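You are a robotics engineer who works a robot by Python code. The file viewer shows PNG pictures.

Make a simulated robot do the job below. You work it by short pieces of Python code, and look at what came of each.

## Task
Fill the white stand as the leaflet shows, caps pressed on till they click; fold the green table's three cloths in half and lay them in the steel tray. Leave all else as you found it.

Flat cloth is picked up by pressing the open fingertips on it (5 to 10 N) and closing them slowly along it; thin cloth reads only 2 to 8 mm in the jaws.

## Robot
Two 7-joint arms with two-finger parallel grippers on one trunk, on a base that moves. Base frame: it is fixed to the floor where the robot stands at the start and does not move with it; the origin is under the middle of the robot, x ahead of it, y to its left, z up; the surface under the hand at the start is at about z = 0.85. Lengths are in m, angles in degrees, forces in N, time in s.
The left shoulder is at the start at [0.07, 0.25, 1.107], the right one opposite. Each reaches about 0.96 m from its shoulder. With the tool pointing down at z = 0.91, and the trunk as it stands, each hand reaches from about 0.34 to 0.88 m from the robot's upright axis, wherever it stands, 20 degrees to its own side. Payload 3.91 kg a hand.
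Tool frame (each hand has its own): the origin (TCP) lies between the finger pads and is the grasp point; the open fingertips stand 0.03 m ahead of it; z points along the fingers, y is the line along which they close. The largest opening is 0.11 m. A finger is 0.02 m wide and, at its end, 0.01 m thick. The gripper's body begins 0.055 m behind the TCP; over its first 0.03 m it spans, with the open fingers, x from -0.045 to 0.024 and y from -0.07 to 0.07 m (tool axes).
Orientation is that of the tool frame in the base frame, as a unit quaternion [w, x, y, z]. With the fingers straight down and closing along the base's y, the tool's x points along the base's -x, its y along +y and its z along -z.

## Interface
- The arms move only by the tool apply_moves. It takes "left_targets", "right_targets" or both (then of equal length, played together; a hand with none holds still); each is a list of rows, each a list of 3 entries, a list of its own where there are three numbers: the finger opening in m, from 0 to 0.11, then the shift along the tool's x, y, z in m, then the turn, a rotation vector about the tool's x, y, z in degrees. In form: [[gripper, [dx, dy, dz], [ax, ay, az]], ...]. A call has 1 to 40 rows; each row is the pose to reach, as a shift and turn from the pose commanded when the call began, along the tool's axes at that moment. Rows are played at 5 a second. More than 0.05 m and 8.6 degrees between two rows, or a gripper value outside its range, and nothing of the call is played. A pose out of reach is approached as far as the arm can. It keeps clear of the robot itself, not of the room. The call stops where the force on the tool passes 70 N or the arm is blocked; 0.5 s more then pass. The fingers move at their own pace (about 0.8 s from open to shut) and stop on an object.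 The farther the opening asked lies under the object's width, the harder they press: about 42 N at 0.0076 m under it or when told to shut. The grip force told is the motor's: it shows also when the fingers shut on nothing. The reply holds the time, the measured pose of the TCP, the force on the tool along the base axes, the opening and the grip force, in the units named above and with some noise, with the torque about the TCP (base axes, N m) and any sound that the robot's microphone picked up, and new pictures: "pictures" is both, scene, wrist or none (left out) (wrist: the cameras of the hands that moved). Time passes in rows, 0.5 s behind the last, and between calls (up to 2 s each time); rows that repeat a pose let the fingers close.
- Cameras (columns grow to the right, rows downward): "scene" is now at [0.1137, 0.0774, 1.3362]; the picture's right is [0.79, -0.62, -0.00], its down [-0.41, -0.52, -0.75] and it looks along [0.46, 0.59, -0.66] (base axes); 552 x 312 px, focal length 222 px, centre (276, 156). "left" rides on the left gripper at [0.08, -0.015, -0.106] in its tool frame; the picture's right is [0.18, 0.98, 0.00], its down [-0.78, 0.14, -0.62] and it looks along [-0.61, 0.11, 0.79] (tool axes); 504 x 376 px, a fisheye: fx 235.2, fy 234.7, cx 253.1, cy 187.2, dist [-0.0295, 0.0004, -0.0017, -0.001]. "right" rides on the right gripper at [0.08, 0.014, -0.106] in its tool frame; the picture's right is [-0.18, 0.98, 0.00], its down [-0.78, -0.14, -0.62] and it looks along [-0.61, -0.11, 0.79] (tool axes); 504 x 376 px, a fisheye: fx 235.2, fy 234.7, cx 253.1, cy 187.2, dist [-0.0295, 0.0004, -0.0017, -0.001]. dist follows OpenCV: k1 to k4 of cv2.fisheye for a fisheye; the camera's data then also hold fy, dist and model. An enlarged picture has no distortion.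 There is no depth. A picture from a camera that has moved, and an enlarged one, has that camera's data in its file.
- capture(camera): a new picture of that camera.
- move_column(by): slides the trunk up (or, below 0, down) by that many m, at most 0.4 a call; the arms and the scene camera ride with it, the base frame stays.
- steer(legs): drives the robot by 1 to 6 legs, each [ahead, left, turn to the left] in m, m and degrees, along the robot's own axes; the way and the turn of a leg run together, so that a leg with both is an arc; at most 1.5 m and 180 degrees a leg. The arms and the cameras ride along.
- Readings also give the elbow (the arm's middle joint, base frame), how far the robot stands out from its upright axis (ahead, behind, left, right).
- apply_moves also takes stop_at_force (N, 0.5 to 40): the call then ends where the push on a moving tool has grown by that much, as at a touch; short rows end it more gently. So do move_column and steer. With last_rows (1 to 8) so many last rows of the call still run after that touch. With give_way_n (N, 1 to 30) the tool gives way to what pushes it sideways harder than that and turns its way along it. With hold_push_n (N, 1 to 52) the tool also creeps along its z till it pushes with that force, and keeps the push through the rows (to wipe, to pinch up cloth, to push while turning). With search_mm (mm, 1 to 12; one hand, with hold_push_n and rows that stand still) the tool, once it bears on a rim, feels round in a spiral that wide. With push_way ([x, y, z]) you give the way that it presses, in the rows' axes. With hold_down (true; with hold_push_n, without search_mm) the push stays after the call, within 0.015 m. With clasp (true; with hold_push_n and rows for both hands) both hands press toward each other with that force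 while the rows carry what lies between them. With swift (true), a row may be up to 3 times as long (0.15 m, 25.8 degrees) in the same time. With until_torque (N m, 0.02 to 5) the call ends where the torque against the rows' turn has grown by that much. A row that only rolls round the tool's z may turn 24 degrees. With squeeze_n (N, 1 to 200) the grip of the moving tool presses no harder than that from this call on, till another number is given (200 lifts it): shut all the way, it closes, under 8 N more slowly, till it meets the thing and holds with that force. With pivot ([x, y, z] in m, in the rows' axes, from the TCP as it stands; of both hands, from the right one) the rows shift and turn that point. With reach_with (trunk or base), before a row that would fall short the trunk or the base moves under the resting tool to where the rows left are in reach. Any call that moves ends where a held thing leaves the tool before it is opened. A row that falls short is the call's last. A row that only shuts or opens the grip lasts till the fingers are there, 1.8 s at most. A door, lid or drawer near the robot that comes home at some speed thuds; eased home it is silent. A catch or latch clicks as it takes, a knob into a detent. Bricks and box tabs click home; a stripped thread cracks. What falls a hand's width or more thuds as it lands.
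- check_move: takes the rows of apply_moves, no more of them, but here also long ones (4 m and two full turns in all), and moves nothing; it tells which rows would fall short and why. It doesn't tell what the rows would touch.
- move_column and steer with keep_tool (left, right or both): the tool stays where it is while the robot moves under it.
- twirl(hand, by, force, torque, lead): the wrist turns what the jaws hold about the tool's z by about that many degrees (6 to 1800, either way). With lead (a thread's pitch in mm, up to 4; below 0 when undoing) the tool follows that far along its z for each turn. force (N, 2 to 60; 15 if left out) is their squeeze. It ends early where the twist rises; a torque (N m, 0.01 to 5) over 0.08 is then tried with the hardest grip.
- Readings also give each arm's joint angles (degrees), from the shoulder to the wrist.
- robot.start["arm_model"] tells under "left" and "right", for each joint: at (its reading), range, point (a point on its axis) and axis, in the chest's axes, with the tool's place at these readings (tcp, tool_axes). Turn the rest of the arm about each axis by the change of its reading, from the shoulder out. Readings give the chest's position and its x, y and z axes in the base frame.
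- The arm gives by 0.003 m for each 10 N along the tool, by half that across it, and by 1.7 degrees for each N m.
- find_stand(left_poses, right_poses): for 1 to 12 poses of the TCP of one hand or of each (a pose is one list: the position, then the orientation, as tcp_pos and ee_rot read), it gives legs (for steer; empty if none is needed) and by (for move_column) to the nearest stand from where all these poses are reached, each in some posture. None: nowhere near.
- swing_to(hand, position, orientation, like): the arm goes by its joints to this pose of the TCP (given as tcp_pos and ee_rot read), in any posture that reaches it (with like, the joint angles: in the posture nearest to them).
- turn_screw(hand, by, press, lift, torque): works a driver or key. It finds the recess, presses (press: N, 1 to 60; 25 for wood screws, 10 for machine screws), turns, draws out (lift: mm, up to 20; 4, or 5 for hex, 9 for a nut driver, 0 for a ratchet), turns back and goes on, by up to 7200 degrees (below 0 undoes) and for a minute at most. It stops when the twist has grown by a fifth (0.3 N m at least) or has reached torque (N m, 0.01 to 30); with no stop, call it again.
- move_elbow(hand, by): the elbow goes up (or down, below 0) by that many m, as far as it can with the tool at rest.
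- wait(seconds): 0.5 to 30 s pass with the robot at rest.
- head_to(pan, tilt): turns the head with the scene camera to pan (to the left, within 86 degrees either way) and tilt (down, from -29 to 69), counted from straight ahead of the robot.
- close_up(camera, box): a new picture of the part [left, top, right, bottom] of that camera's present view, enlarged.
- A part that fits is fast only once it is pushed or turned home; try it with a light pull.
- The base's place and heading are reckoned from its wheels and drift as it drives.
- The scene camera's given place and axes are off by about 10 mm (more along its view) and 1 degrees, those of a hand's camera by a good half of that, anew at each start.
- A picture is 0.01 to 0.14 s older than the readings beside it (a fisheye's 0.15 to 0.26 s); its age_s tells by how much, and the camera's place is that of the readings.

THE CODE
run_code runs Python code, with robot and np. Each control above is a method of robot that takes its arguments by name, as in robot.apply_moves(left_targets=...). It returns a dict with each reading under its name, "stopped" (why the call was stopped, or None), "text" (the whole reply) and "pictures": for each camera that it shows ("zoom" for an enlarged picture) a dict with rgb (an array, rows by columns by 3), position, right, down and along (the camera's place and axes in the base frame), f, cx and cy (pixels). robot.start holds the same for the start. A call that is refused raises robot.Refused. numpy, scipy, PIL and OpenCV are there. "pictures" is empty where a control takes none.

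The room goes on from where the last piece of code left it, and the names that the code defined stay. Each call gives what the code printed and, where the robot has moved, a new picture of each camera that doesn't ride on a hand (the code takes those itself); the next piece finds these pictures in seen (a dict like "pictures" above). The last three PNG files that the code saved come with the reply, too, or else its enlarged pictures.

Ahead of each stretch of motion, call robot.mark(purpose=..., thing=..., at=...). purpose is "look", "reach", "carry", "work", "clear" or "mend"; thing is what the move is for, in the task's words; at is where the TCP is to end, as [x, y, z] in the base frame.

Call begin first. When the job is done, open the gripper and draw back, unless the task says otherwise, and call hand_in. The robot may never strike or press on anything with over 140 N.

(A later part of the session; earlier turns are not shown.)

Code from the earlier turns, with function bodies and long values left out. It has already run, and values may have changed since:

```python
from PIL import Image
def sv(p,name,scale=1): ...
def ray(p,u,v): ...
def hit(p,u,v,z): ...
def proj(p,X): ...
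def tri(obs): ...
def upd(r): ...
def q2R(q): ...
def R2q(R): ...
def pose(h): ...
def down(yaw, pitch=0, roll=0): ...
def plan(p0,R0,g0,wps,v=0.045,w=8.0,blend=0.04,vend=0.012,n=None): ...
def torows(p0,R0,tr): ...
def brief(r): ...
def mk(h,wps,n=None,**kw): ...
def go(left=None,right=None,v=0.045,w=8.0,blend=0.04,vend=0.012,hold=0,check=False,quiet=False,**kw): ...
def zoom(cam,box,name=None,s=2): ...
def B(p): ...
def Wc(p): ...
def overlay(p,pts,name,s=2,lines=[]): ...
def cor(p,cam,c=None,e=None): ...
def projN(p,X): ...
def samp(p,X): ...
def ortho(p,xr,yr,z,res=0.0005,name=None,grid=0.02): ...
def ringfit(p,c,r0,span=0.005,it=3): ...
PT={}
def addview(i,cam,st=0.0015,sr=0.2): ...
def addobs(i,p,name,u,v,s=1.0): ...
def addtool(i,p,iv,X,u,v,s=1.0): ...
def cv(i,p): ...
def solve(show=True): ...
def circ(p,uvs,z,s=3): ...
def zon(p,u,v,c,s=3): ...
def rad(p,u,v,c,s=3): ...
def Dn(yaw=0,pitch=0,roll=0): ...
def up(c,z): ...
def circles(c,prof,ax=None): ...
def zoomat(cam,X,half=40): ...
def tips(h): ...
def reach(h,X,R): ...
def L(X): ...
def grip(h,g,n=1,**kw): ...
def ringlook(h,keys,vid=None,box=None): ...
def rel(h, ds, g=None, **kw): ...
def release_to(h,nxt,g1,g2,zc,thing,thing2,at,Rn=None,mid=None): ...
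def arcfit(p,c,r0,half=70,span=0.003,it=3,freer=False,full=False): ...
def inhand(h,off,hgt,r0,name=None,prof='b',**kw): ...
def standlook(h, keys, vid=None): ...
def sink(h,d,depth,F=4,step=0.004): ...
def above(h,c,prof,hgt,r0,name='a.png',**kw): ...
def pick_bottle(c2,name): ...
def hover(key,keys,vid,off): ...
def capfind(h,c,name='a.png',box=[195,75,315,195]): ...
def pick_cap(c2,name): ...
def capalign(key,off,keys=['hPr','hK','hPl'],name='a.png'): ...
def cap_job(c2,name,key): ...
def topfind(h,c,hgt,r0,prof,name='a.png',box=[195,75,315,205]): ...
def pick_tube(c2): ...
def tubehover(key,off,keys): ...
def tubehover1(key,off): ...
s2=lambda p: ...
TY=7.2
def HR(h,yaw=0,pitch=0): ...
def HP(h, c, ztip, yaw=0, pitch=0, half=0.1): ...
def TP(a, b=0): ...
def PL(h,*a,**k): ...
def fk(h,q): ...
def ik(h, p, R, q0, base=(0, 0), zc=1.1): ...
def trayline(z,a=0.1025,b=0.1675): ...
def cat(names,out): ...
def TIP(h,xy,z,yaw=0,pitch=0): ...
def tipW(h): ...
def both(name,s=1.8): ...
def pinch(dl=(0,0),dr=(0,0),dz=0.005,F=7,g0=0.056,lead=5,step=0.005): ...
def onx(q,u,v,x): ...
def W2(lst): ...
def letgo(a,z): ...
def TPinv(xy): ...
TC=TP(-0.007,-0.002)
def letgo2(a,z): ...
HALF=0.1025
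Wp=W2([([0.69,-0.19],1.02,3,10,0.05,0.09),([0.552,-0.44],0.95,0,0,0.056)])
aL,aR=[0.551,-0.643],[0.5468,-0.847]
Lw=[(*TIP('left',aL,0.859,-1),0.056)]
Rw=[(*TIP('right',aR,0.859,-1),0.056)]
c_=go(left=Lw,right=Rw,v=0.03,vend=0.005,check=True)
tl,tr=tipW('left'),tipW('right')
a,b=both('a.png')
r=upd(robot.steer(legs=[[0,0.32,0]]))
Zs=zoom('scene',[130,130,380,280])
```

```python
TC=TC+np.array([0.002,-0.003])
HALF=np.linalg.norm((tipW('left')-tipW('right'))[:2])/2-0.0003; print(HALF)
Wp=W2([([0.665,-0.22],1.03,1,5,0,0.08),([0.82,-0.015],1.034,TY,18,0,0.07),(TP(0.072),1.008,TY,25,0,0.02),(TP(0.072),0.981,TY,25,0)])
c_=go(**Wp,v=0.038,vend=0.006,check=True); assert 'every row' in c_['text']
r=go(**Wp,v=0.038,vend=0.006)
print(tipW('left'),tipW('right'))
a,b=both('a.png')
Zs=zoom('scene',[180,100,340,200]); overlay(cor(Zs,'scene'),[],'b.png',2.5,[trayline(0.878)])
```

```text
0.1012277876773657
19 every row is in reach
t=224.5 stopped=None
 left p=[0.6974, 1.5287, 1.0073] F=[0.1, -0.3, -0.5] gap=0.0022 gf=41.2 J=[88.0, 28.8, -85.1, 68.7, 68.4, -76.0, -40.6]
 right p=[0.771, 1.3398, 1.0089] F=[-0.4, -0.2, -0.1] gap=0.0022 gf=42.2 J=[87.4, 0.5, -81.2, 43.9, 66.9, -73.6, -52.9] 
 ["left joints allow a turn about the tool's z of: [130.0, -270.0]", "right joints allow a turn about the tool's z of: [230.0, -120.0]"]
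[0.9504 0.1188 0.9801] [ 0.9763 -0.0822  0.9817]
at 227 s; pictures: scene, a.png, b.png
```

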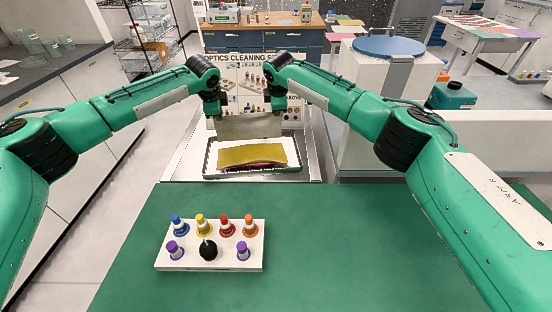

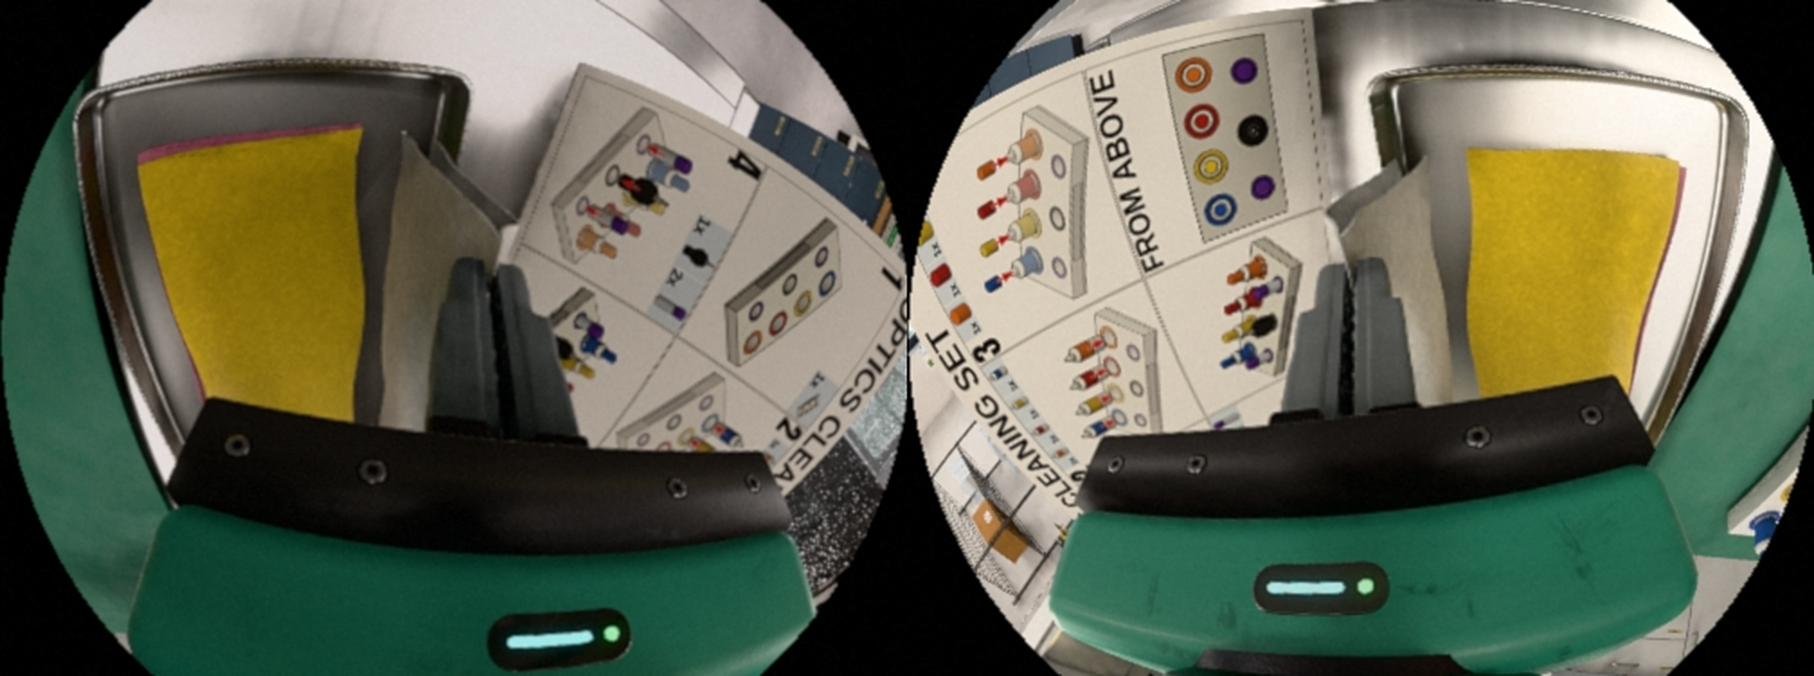

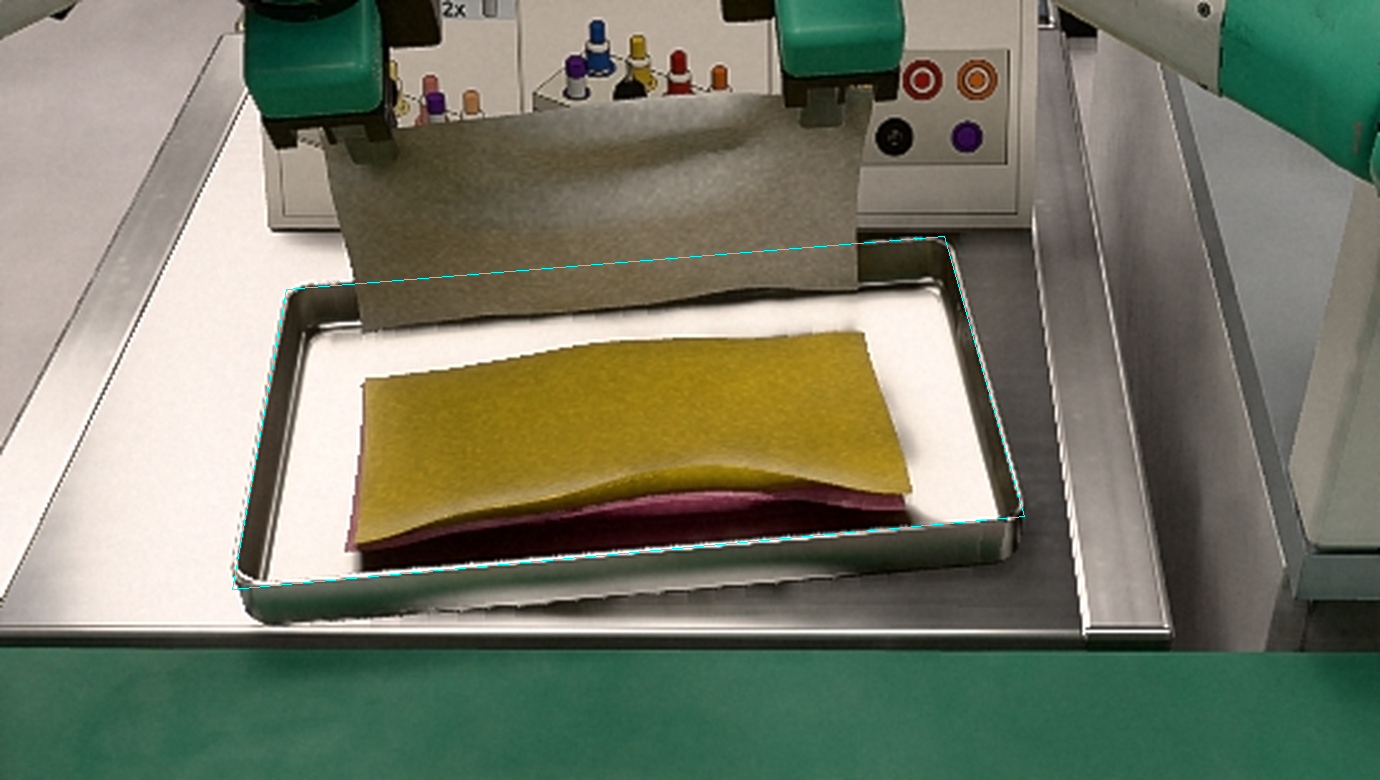

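```python
Wp=W2([(TP(0.056),0.966,TY,25,0,0.01),(TP(-0.030),0.882,TY,30,0,0.006),(TP(-0.035),0.876,TY,30,0)])
c_=go(**Wp,v=0.015,vend=0.004,check=True); assert 'every row' in c_['text']
r=go(**Wp,v=0.015,vend=0.004)
print(tipW('left'),tipW('right'))
a,b=both('a.png')
Zs=zoom('scene',[180,100,340,200]); overlay(cor(Zs,'scene'),[],'b.png',2.5,[trayline(0.878)])
```

```text
12 every row is in reach
t=232.4 stopped=None
 left p=[0.5948, 1.4875, 0.901] F=[0.2, -0.3, -0.6] gap=0.0022 gf=41.6 J=[78.9, 38.8, -90.5, 95.5, 51.9, -71.6, -18.8]
 right p=[0.6693, 1.2977, 0.9023] F=[-0.1, -0.2, -0.1] gap=0.0022 gf=42.3 J=[78.0, 15.8, -88.1, 79.6, 52.4, -70.6, -28.6] 
 ["left joints allow a turn about the tool's z of: [170.0, -260.0]", "right joints allow a turn about the tool's z of: [250.0, -150.0]"]
[0.8434 0.104  0.875 ] [ 0.8698 -0.0981  0.8764]
at 233 s; pictures: scene, a.png, b.png
```

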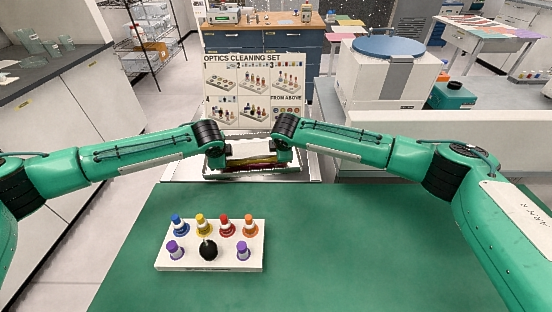

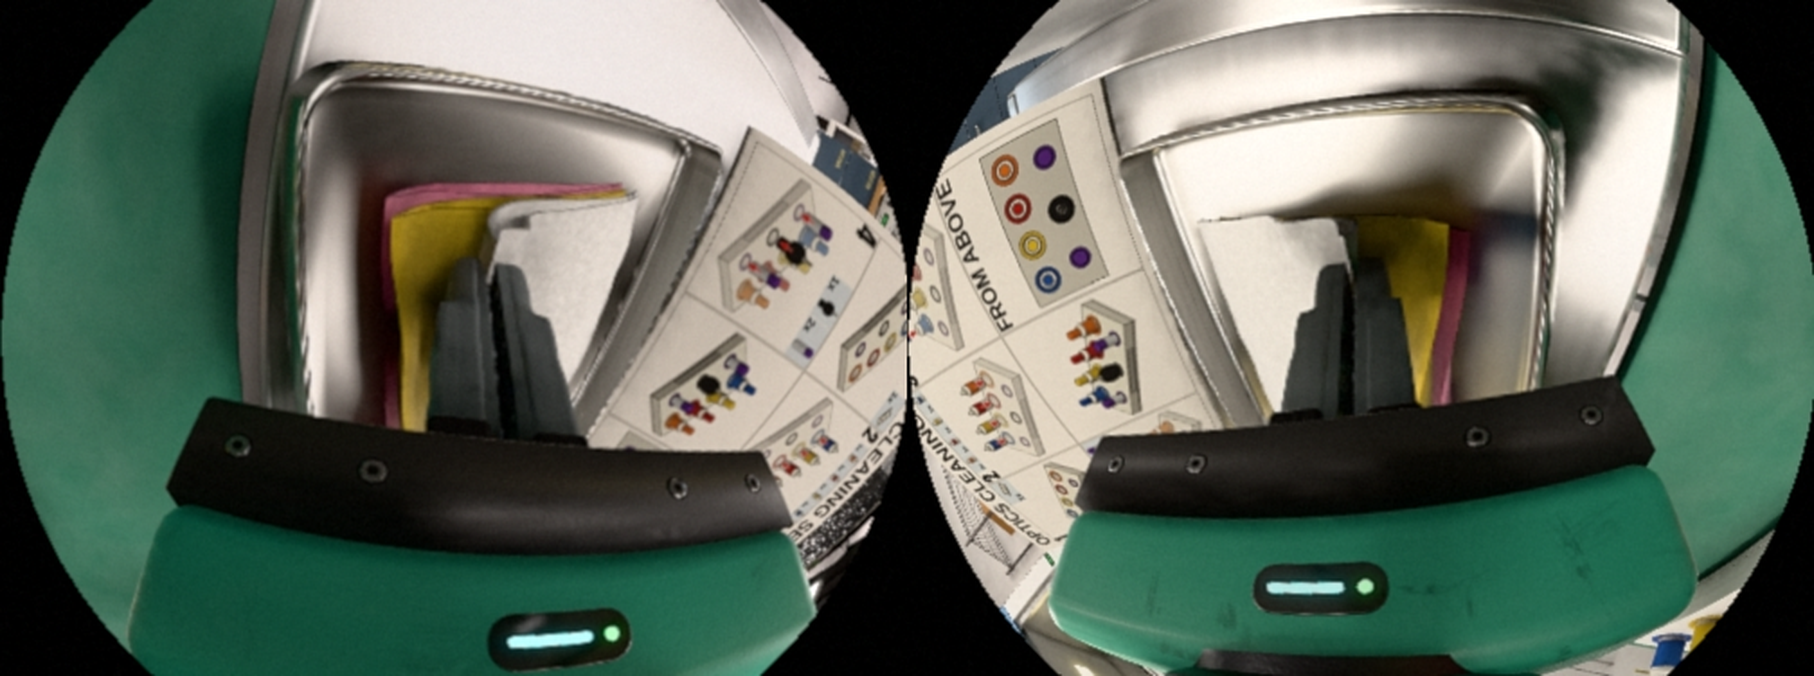

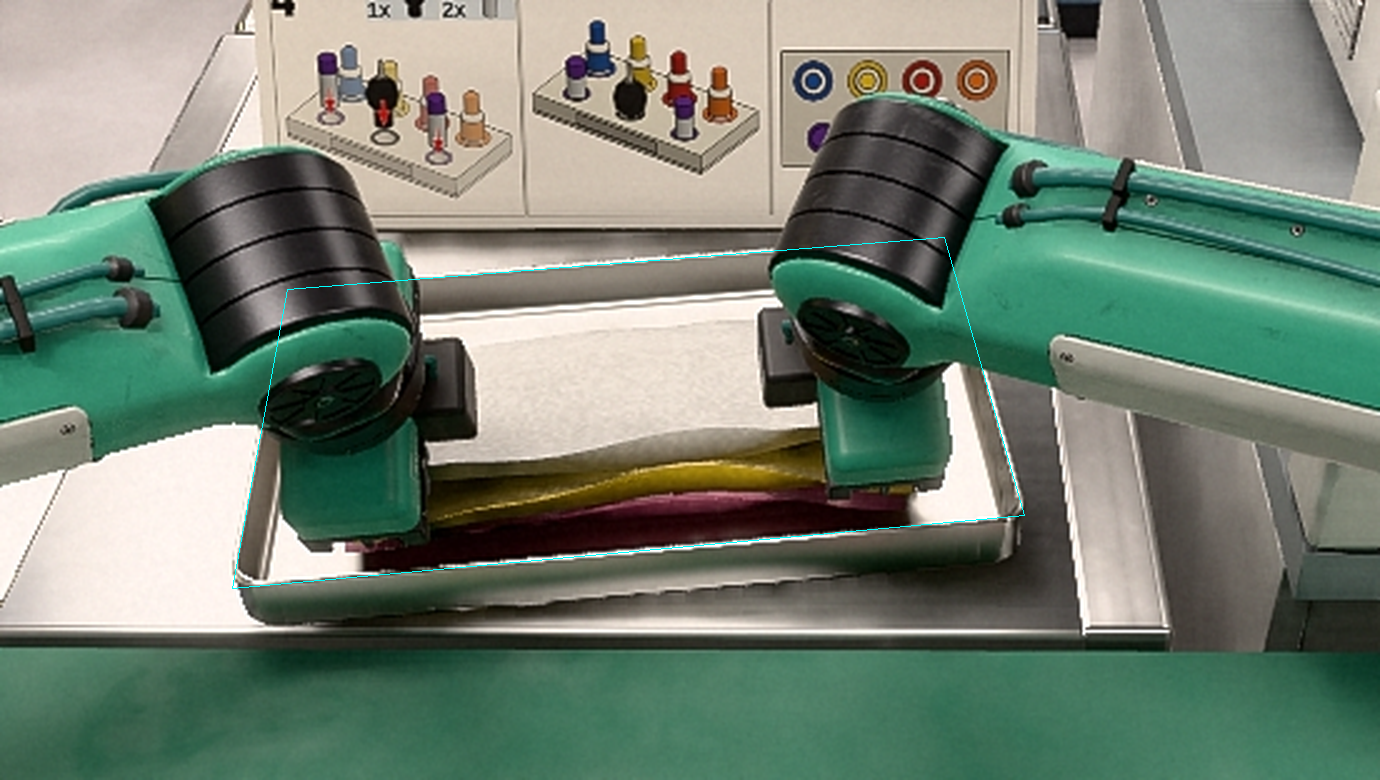

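```python
robot.mark(purpose='clear',thing='white cloth',at=L(HP('right',TP(-0.085),0.971,TY,30,HALF)[0]))
r=letgo2(-0.035,0.876)
zl_=zoom('left',[200,50,370,220]); zr_=zoom('right',[140,50,310,220])
im=np.concatenate([zl_['rgb'],zr_['rgb']],1); Image.fromarray(im).resize((int(im.shape[1]*1.8),int(im.shape[0]*1.8)),Image.LANCZOS).save('a.png')
Zs=zoom('scene',[195,120,315,190]); overlay(cor(Zs,'scene'),[],'b.png',2.5,[trayline(0.878)])
```

```text
t=234.9 stopped=None
 left p=[0.5495, 1.4686, 0.997] F=[0.0, -0.2, -0.4] gap=0.0403 gf=0.0 J=[86.3, 42.4, -86.9, 107.2, 58.5, -82.2, -16.1]
 right p=[0.6227, 1.2806, 0.9964] F=[-0.2, -0.2, -0.2] gap=0.0398 gf=0.1 J=[84.7, 20.0, -84.7, 92.8, 57.8, -80.8, -23.8] 
 ["left joints allow a turn about the tool's z of: [160.0, -260.0]", "right joints allow a turn about the tool's z of: [250.0, -160.0]"]
at 235 s; pictures: scene, a.png, b.png
```

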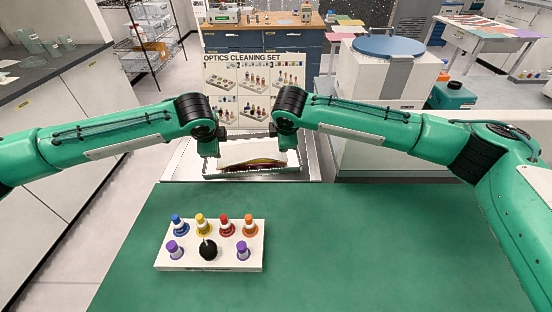

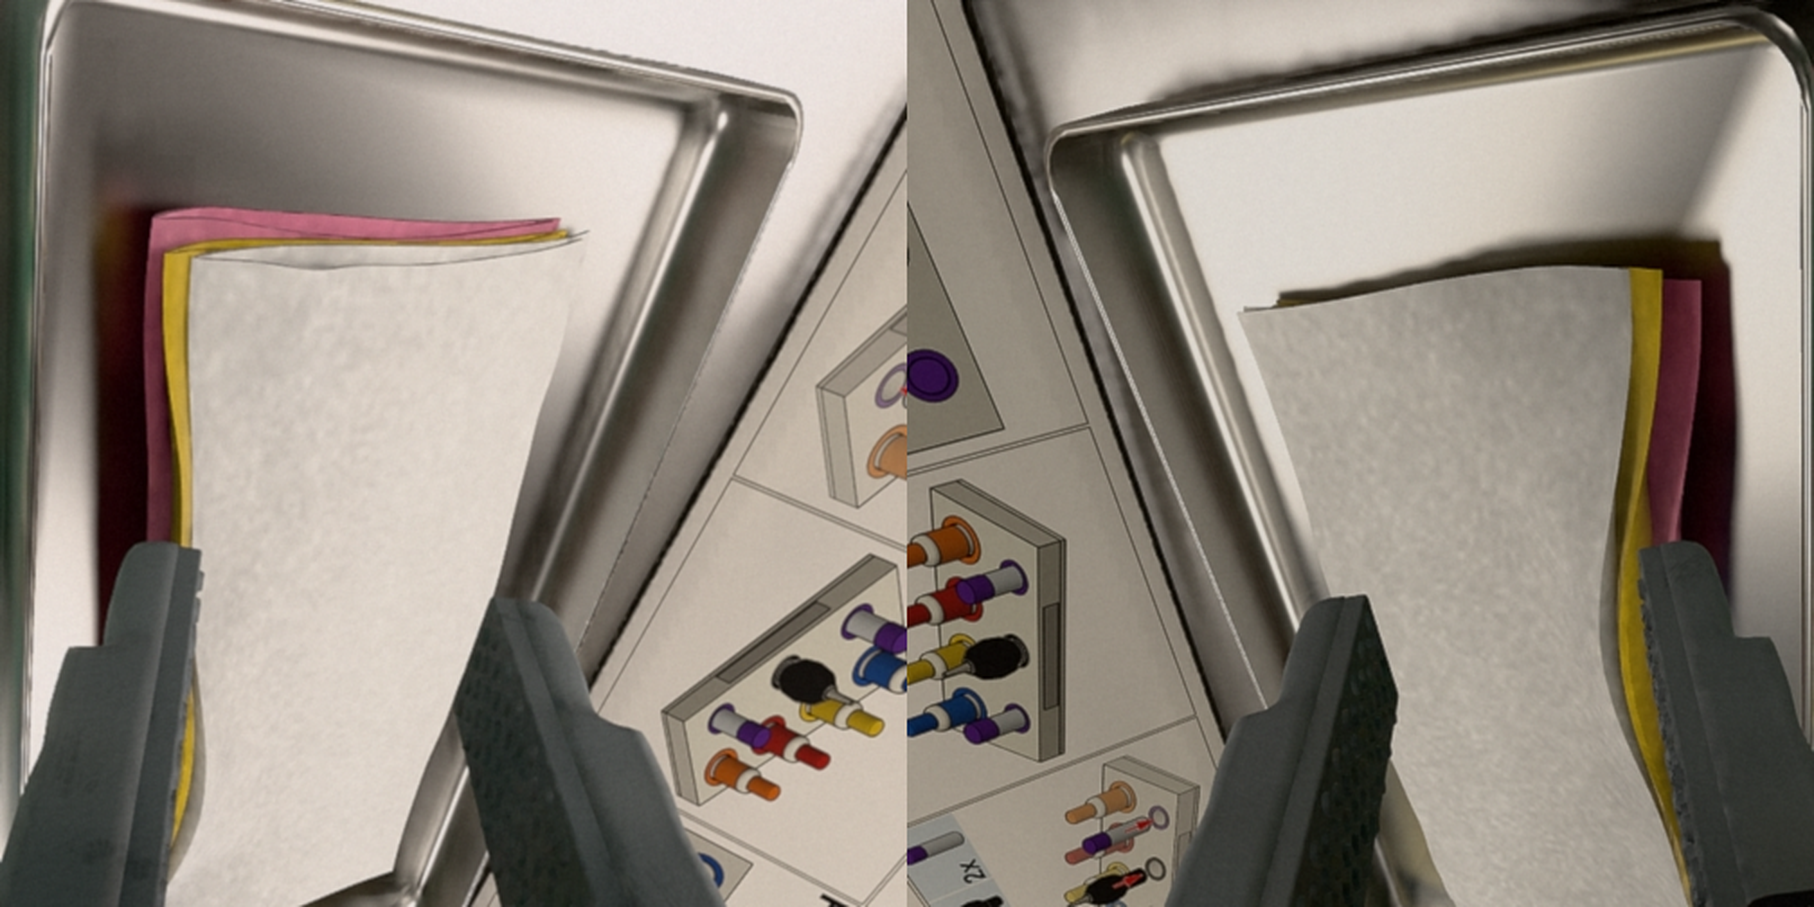

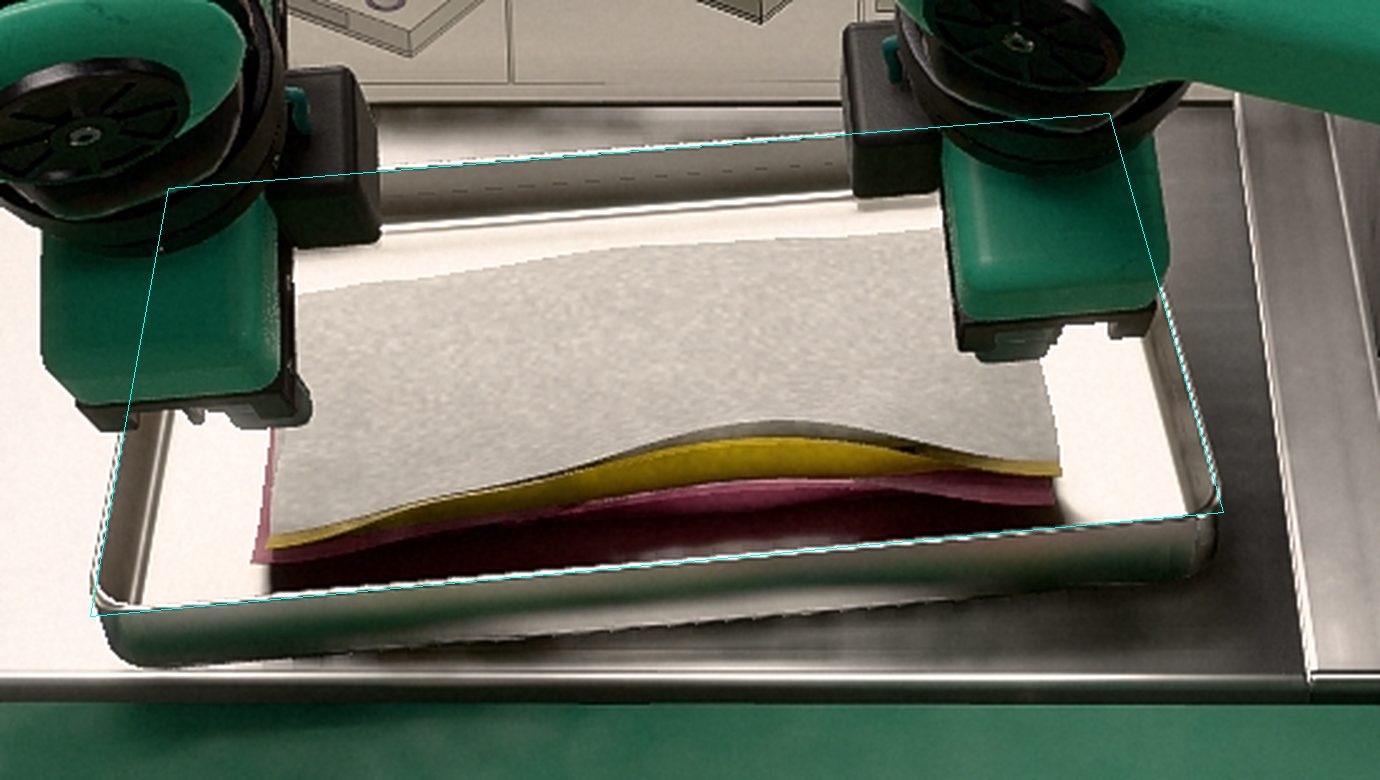

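```python
Lw=[(*TIP('left',[0.66,0.22],1.06,0,10),0.11)]; Rw=[(*TIP('right',[0.64,-0.27],1.06,0,10),0.11)]
robot.mark(purpose='clear',thing='steel tray',at=L(Rw[0][0]))
c_=go(left=Lw,right=Rw,check=True); assert 'every row' in c_['text']
r=go(left=Lw,right=Rw,v=0.04)
Zs=zoom('scene',[195,120,315,190],'a.png',2.5)
Zt=zoom('scene',[145,200,280,280],'b.png',2.5)
a,b=both('c.png')
```

```text
7 every row is in reach
t=237.5 stopped=None
 left p=[0.3972, 1.5583, 1.0911] F=[0.0, 0.0, -0.2] gap=0.11 gf=0.0 J=[95.2, 62.9, -79.3, 116.9, 90.7, -96.9, -35.5]
 right p=[0.4956, 1.0791, 1.0898] F=[-0.3, 0.1, -0.2] gap=0.1098 gf=0.0 J=[91.6, 44.8, -74.8, 119.4, 89.1, -101.0, -16.9] 
 ["left joints allow a turn about the tool's z of: [130.0, -200.0]", "right joints allow a turn about the tool's z of: [190.0, -150.0]"]
at 237 s; pictures: scene, a.png, b.png, c.png
```

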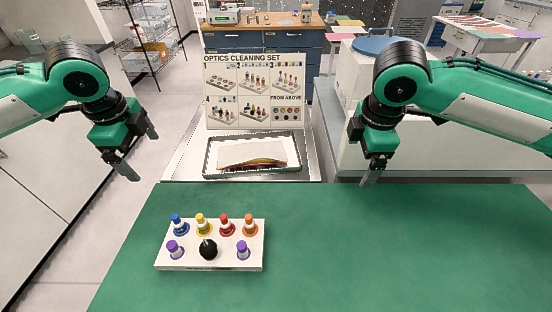

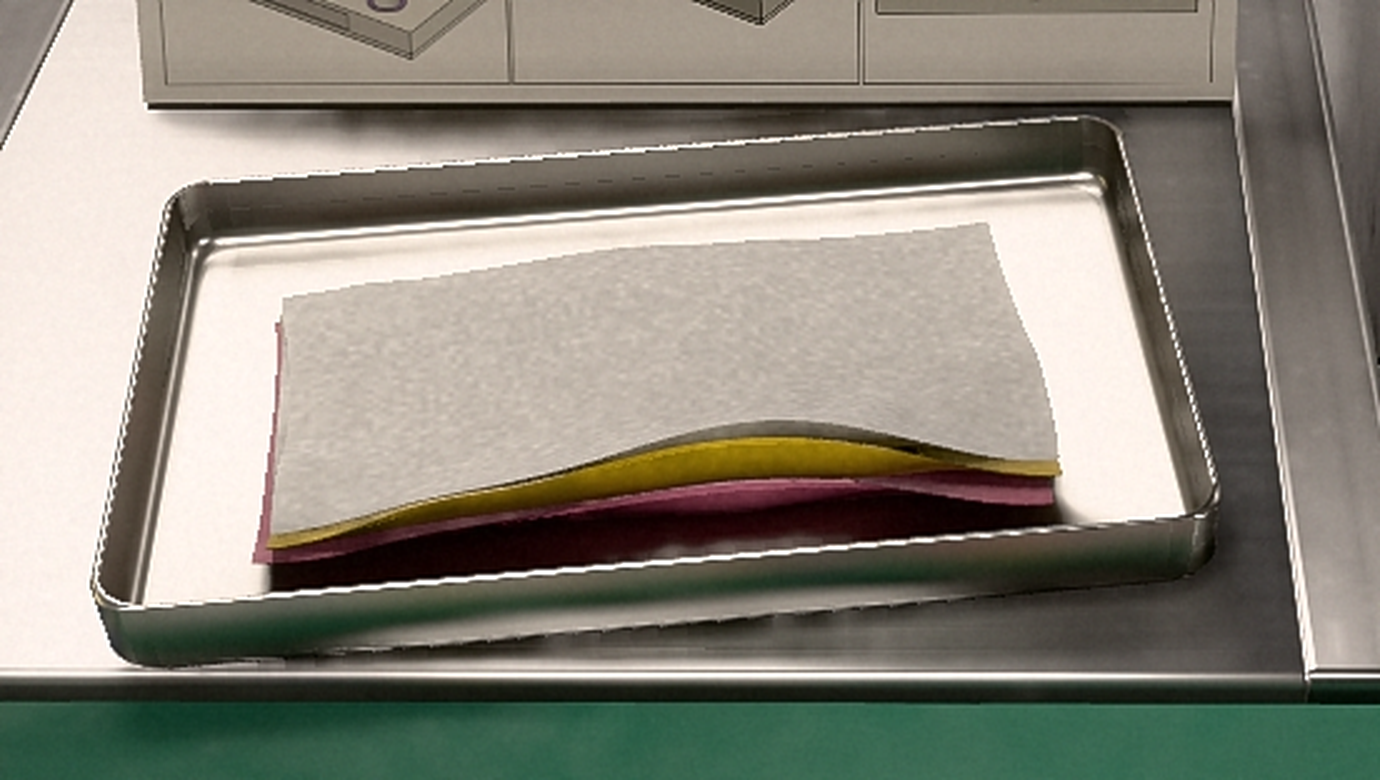

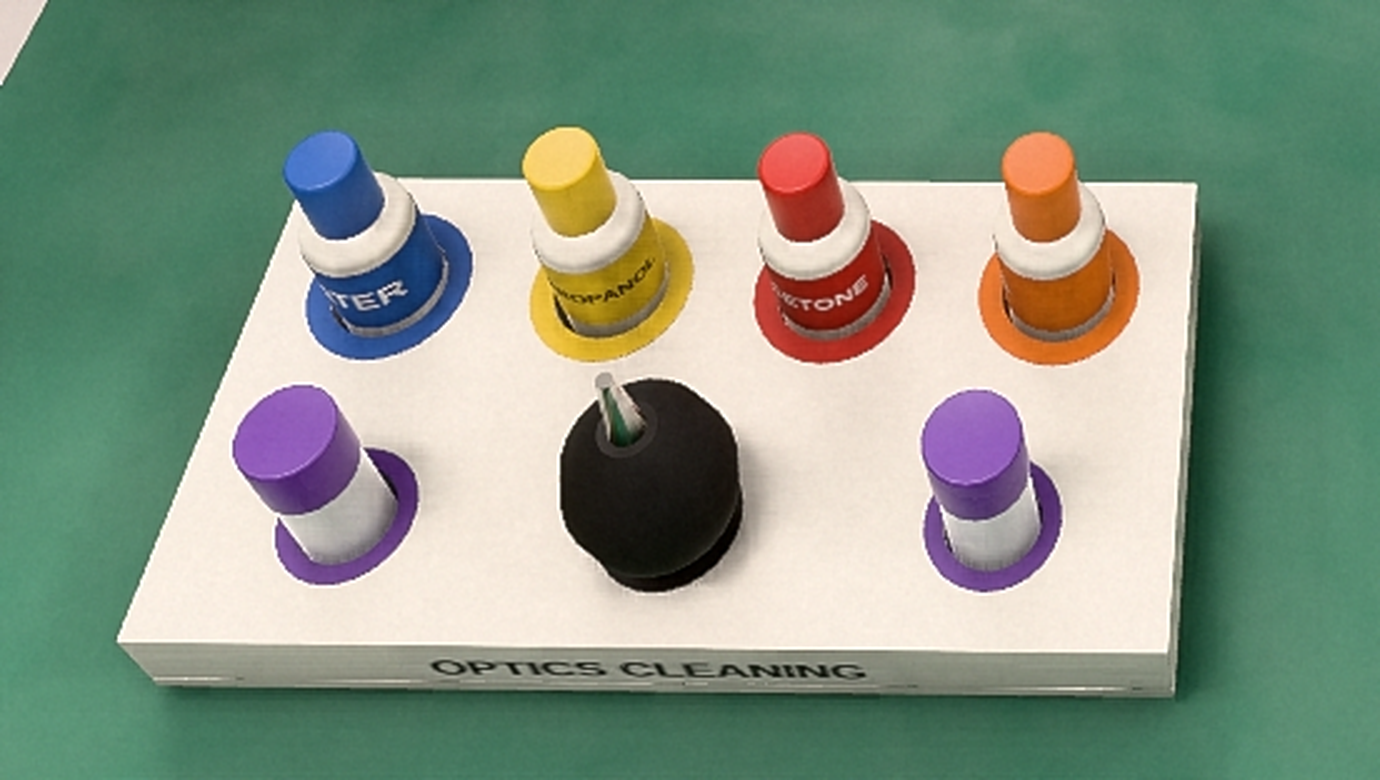

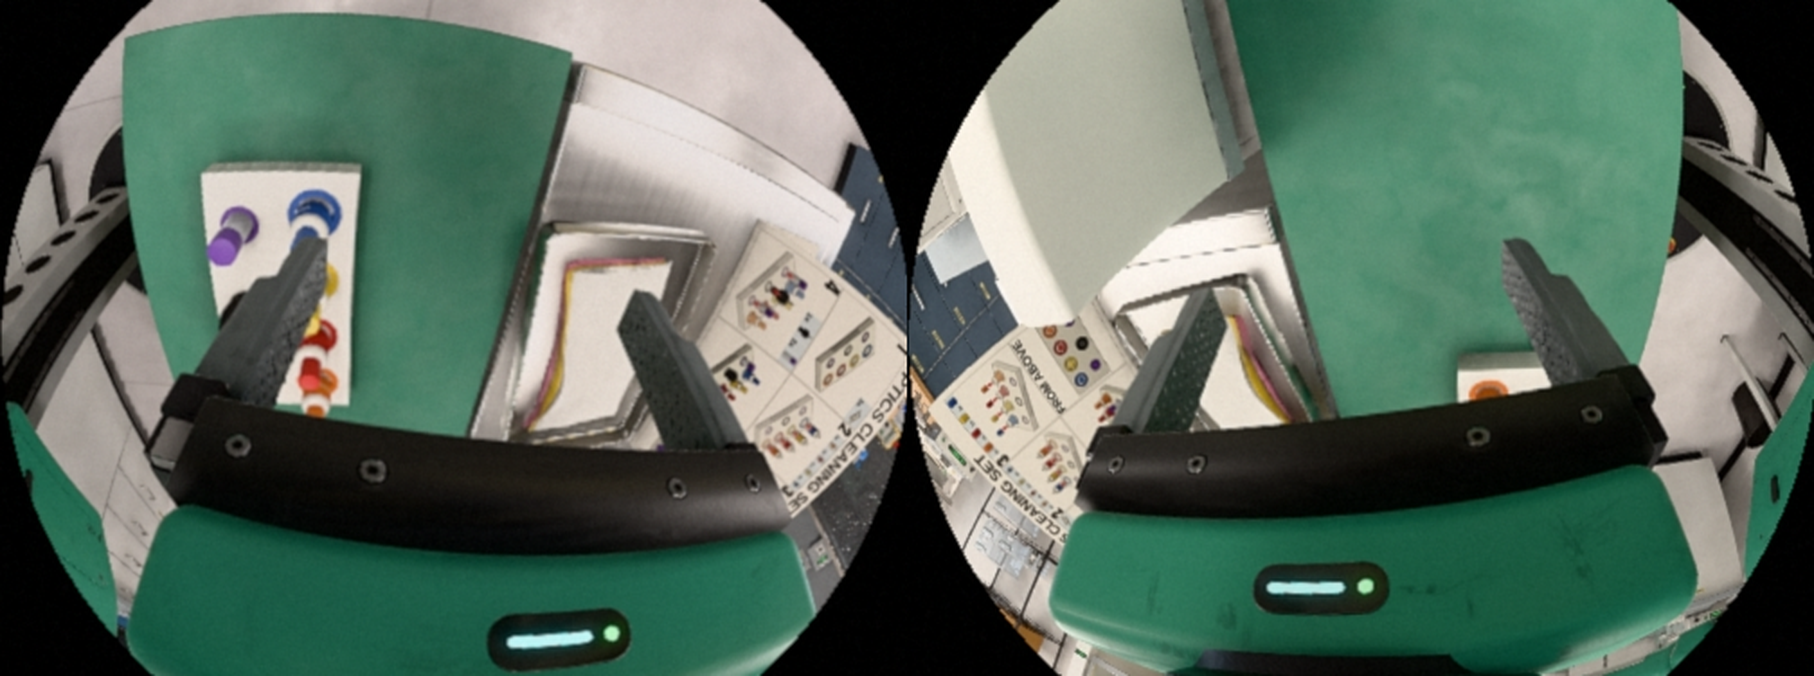

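Request:
hand_in()

```text
Handed in.
```

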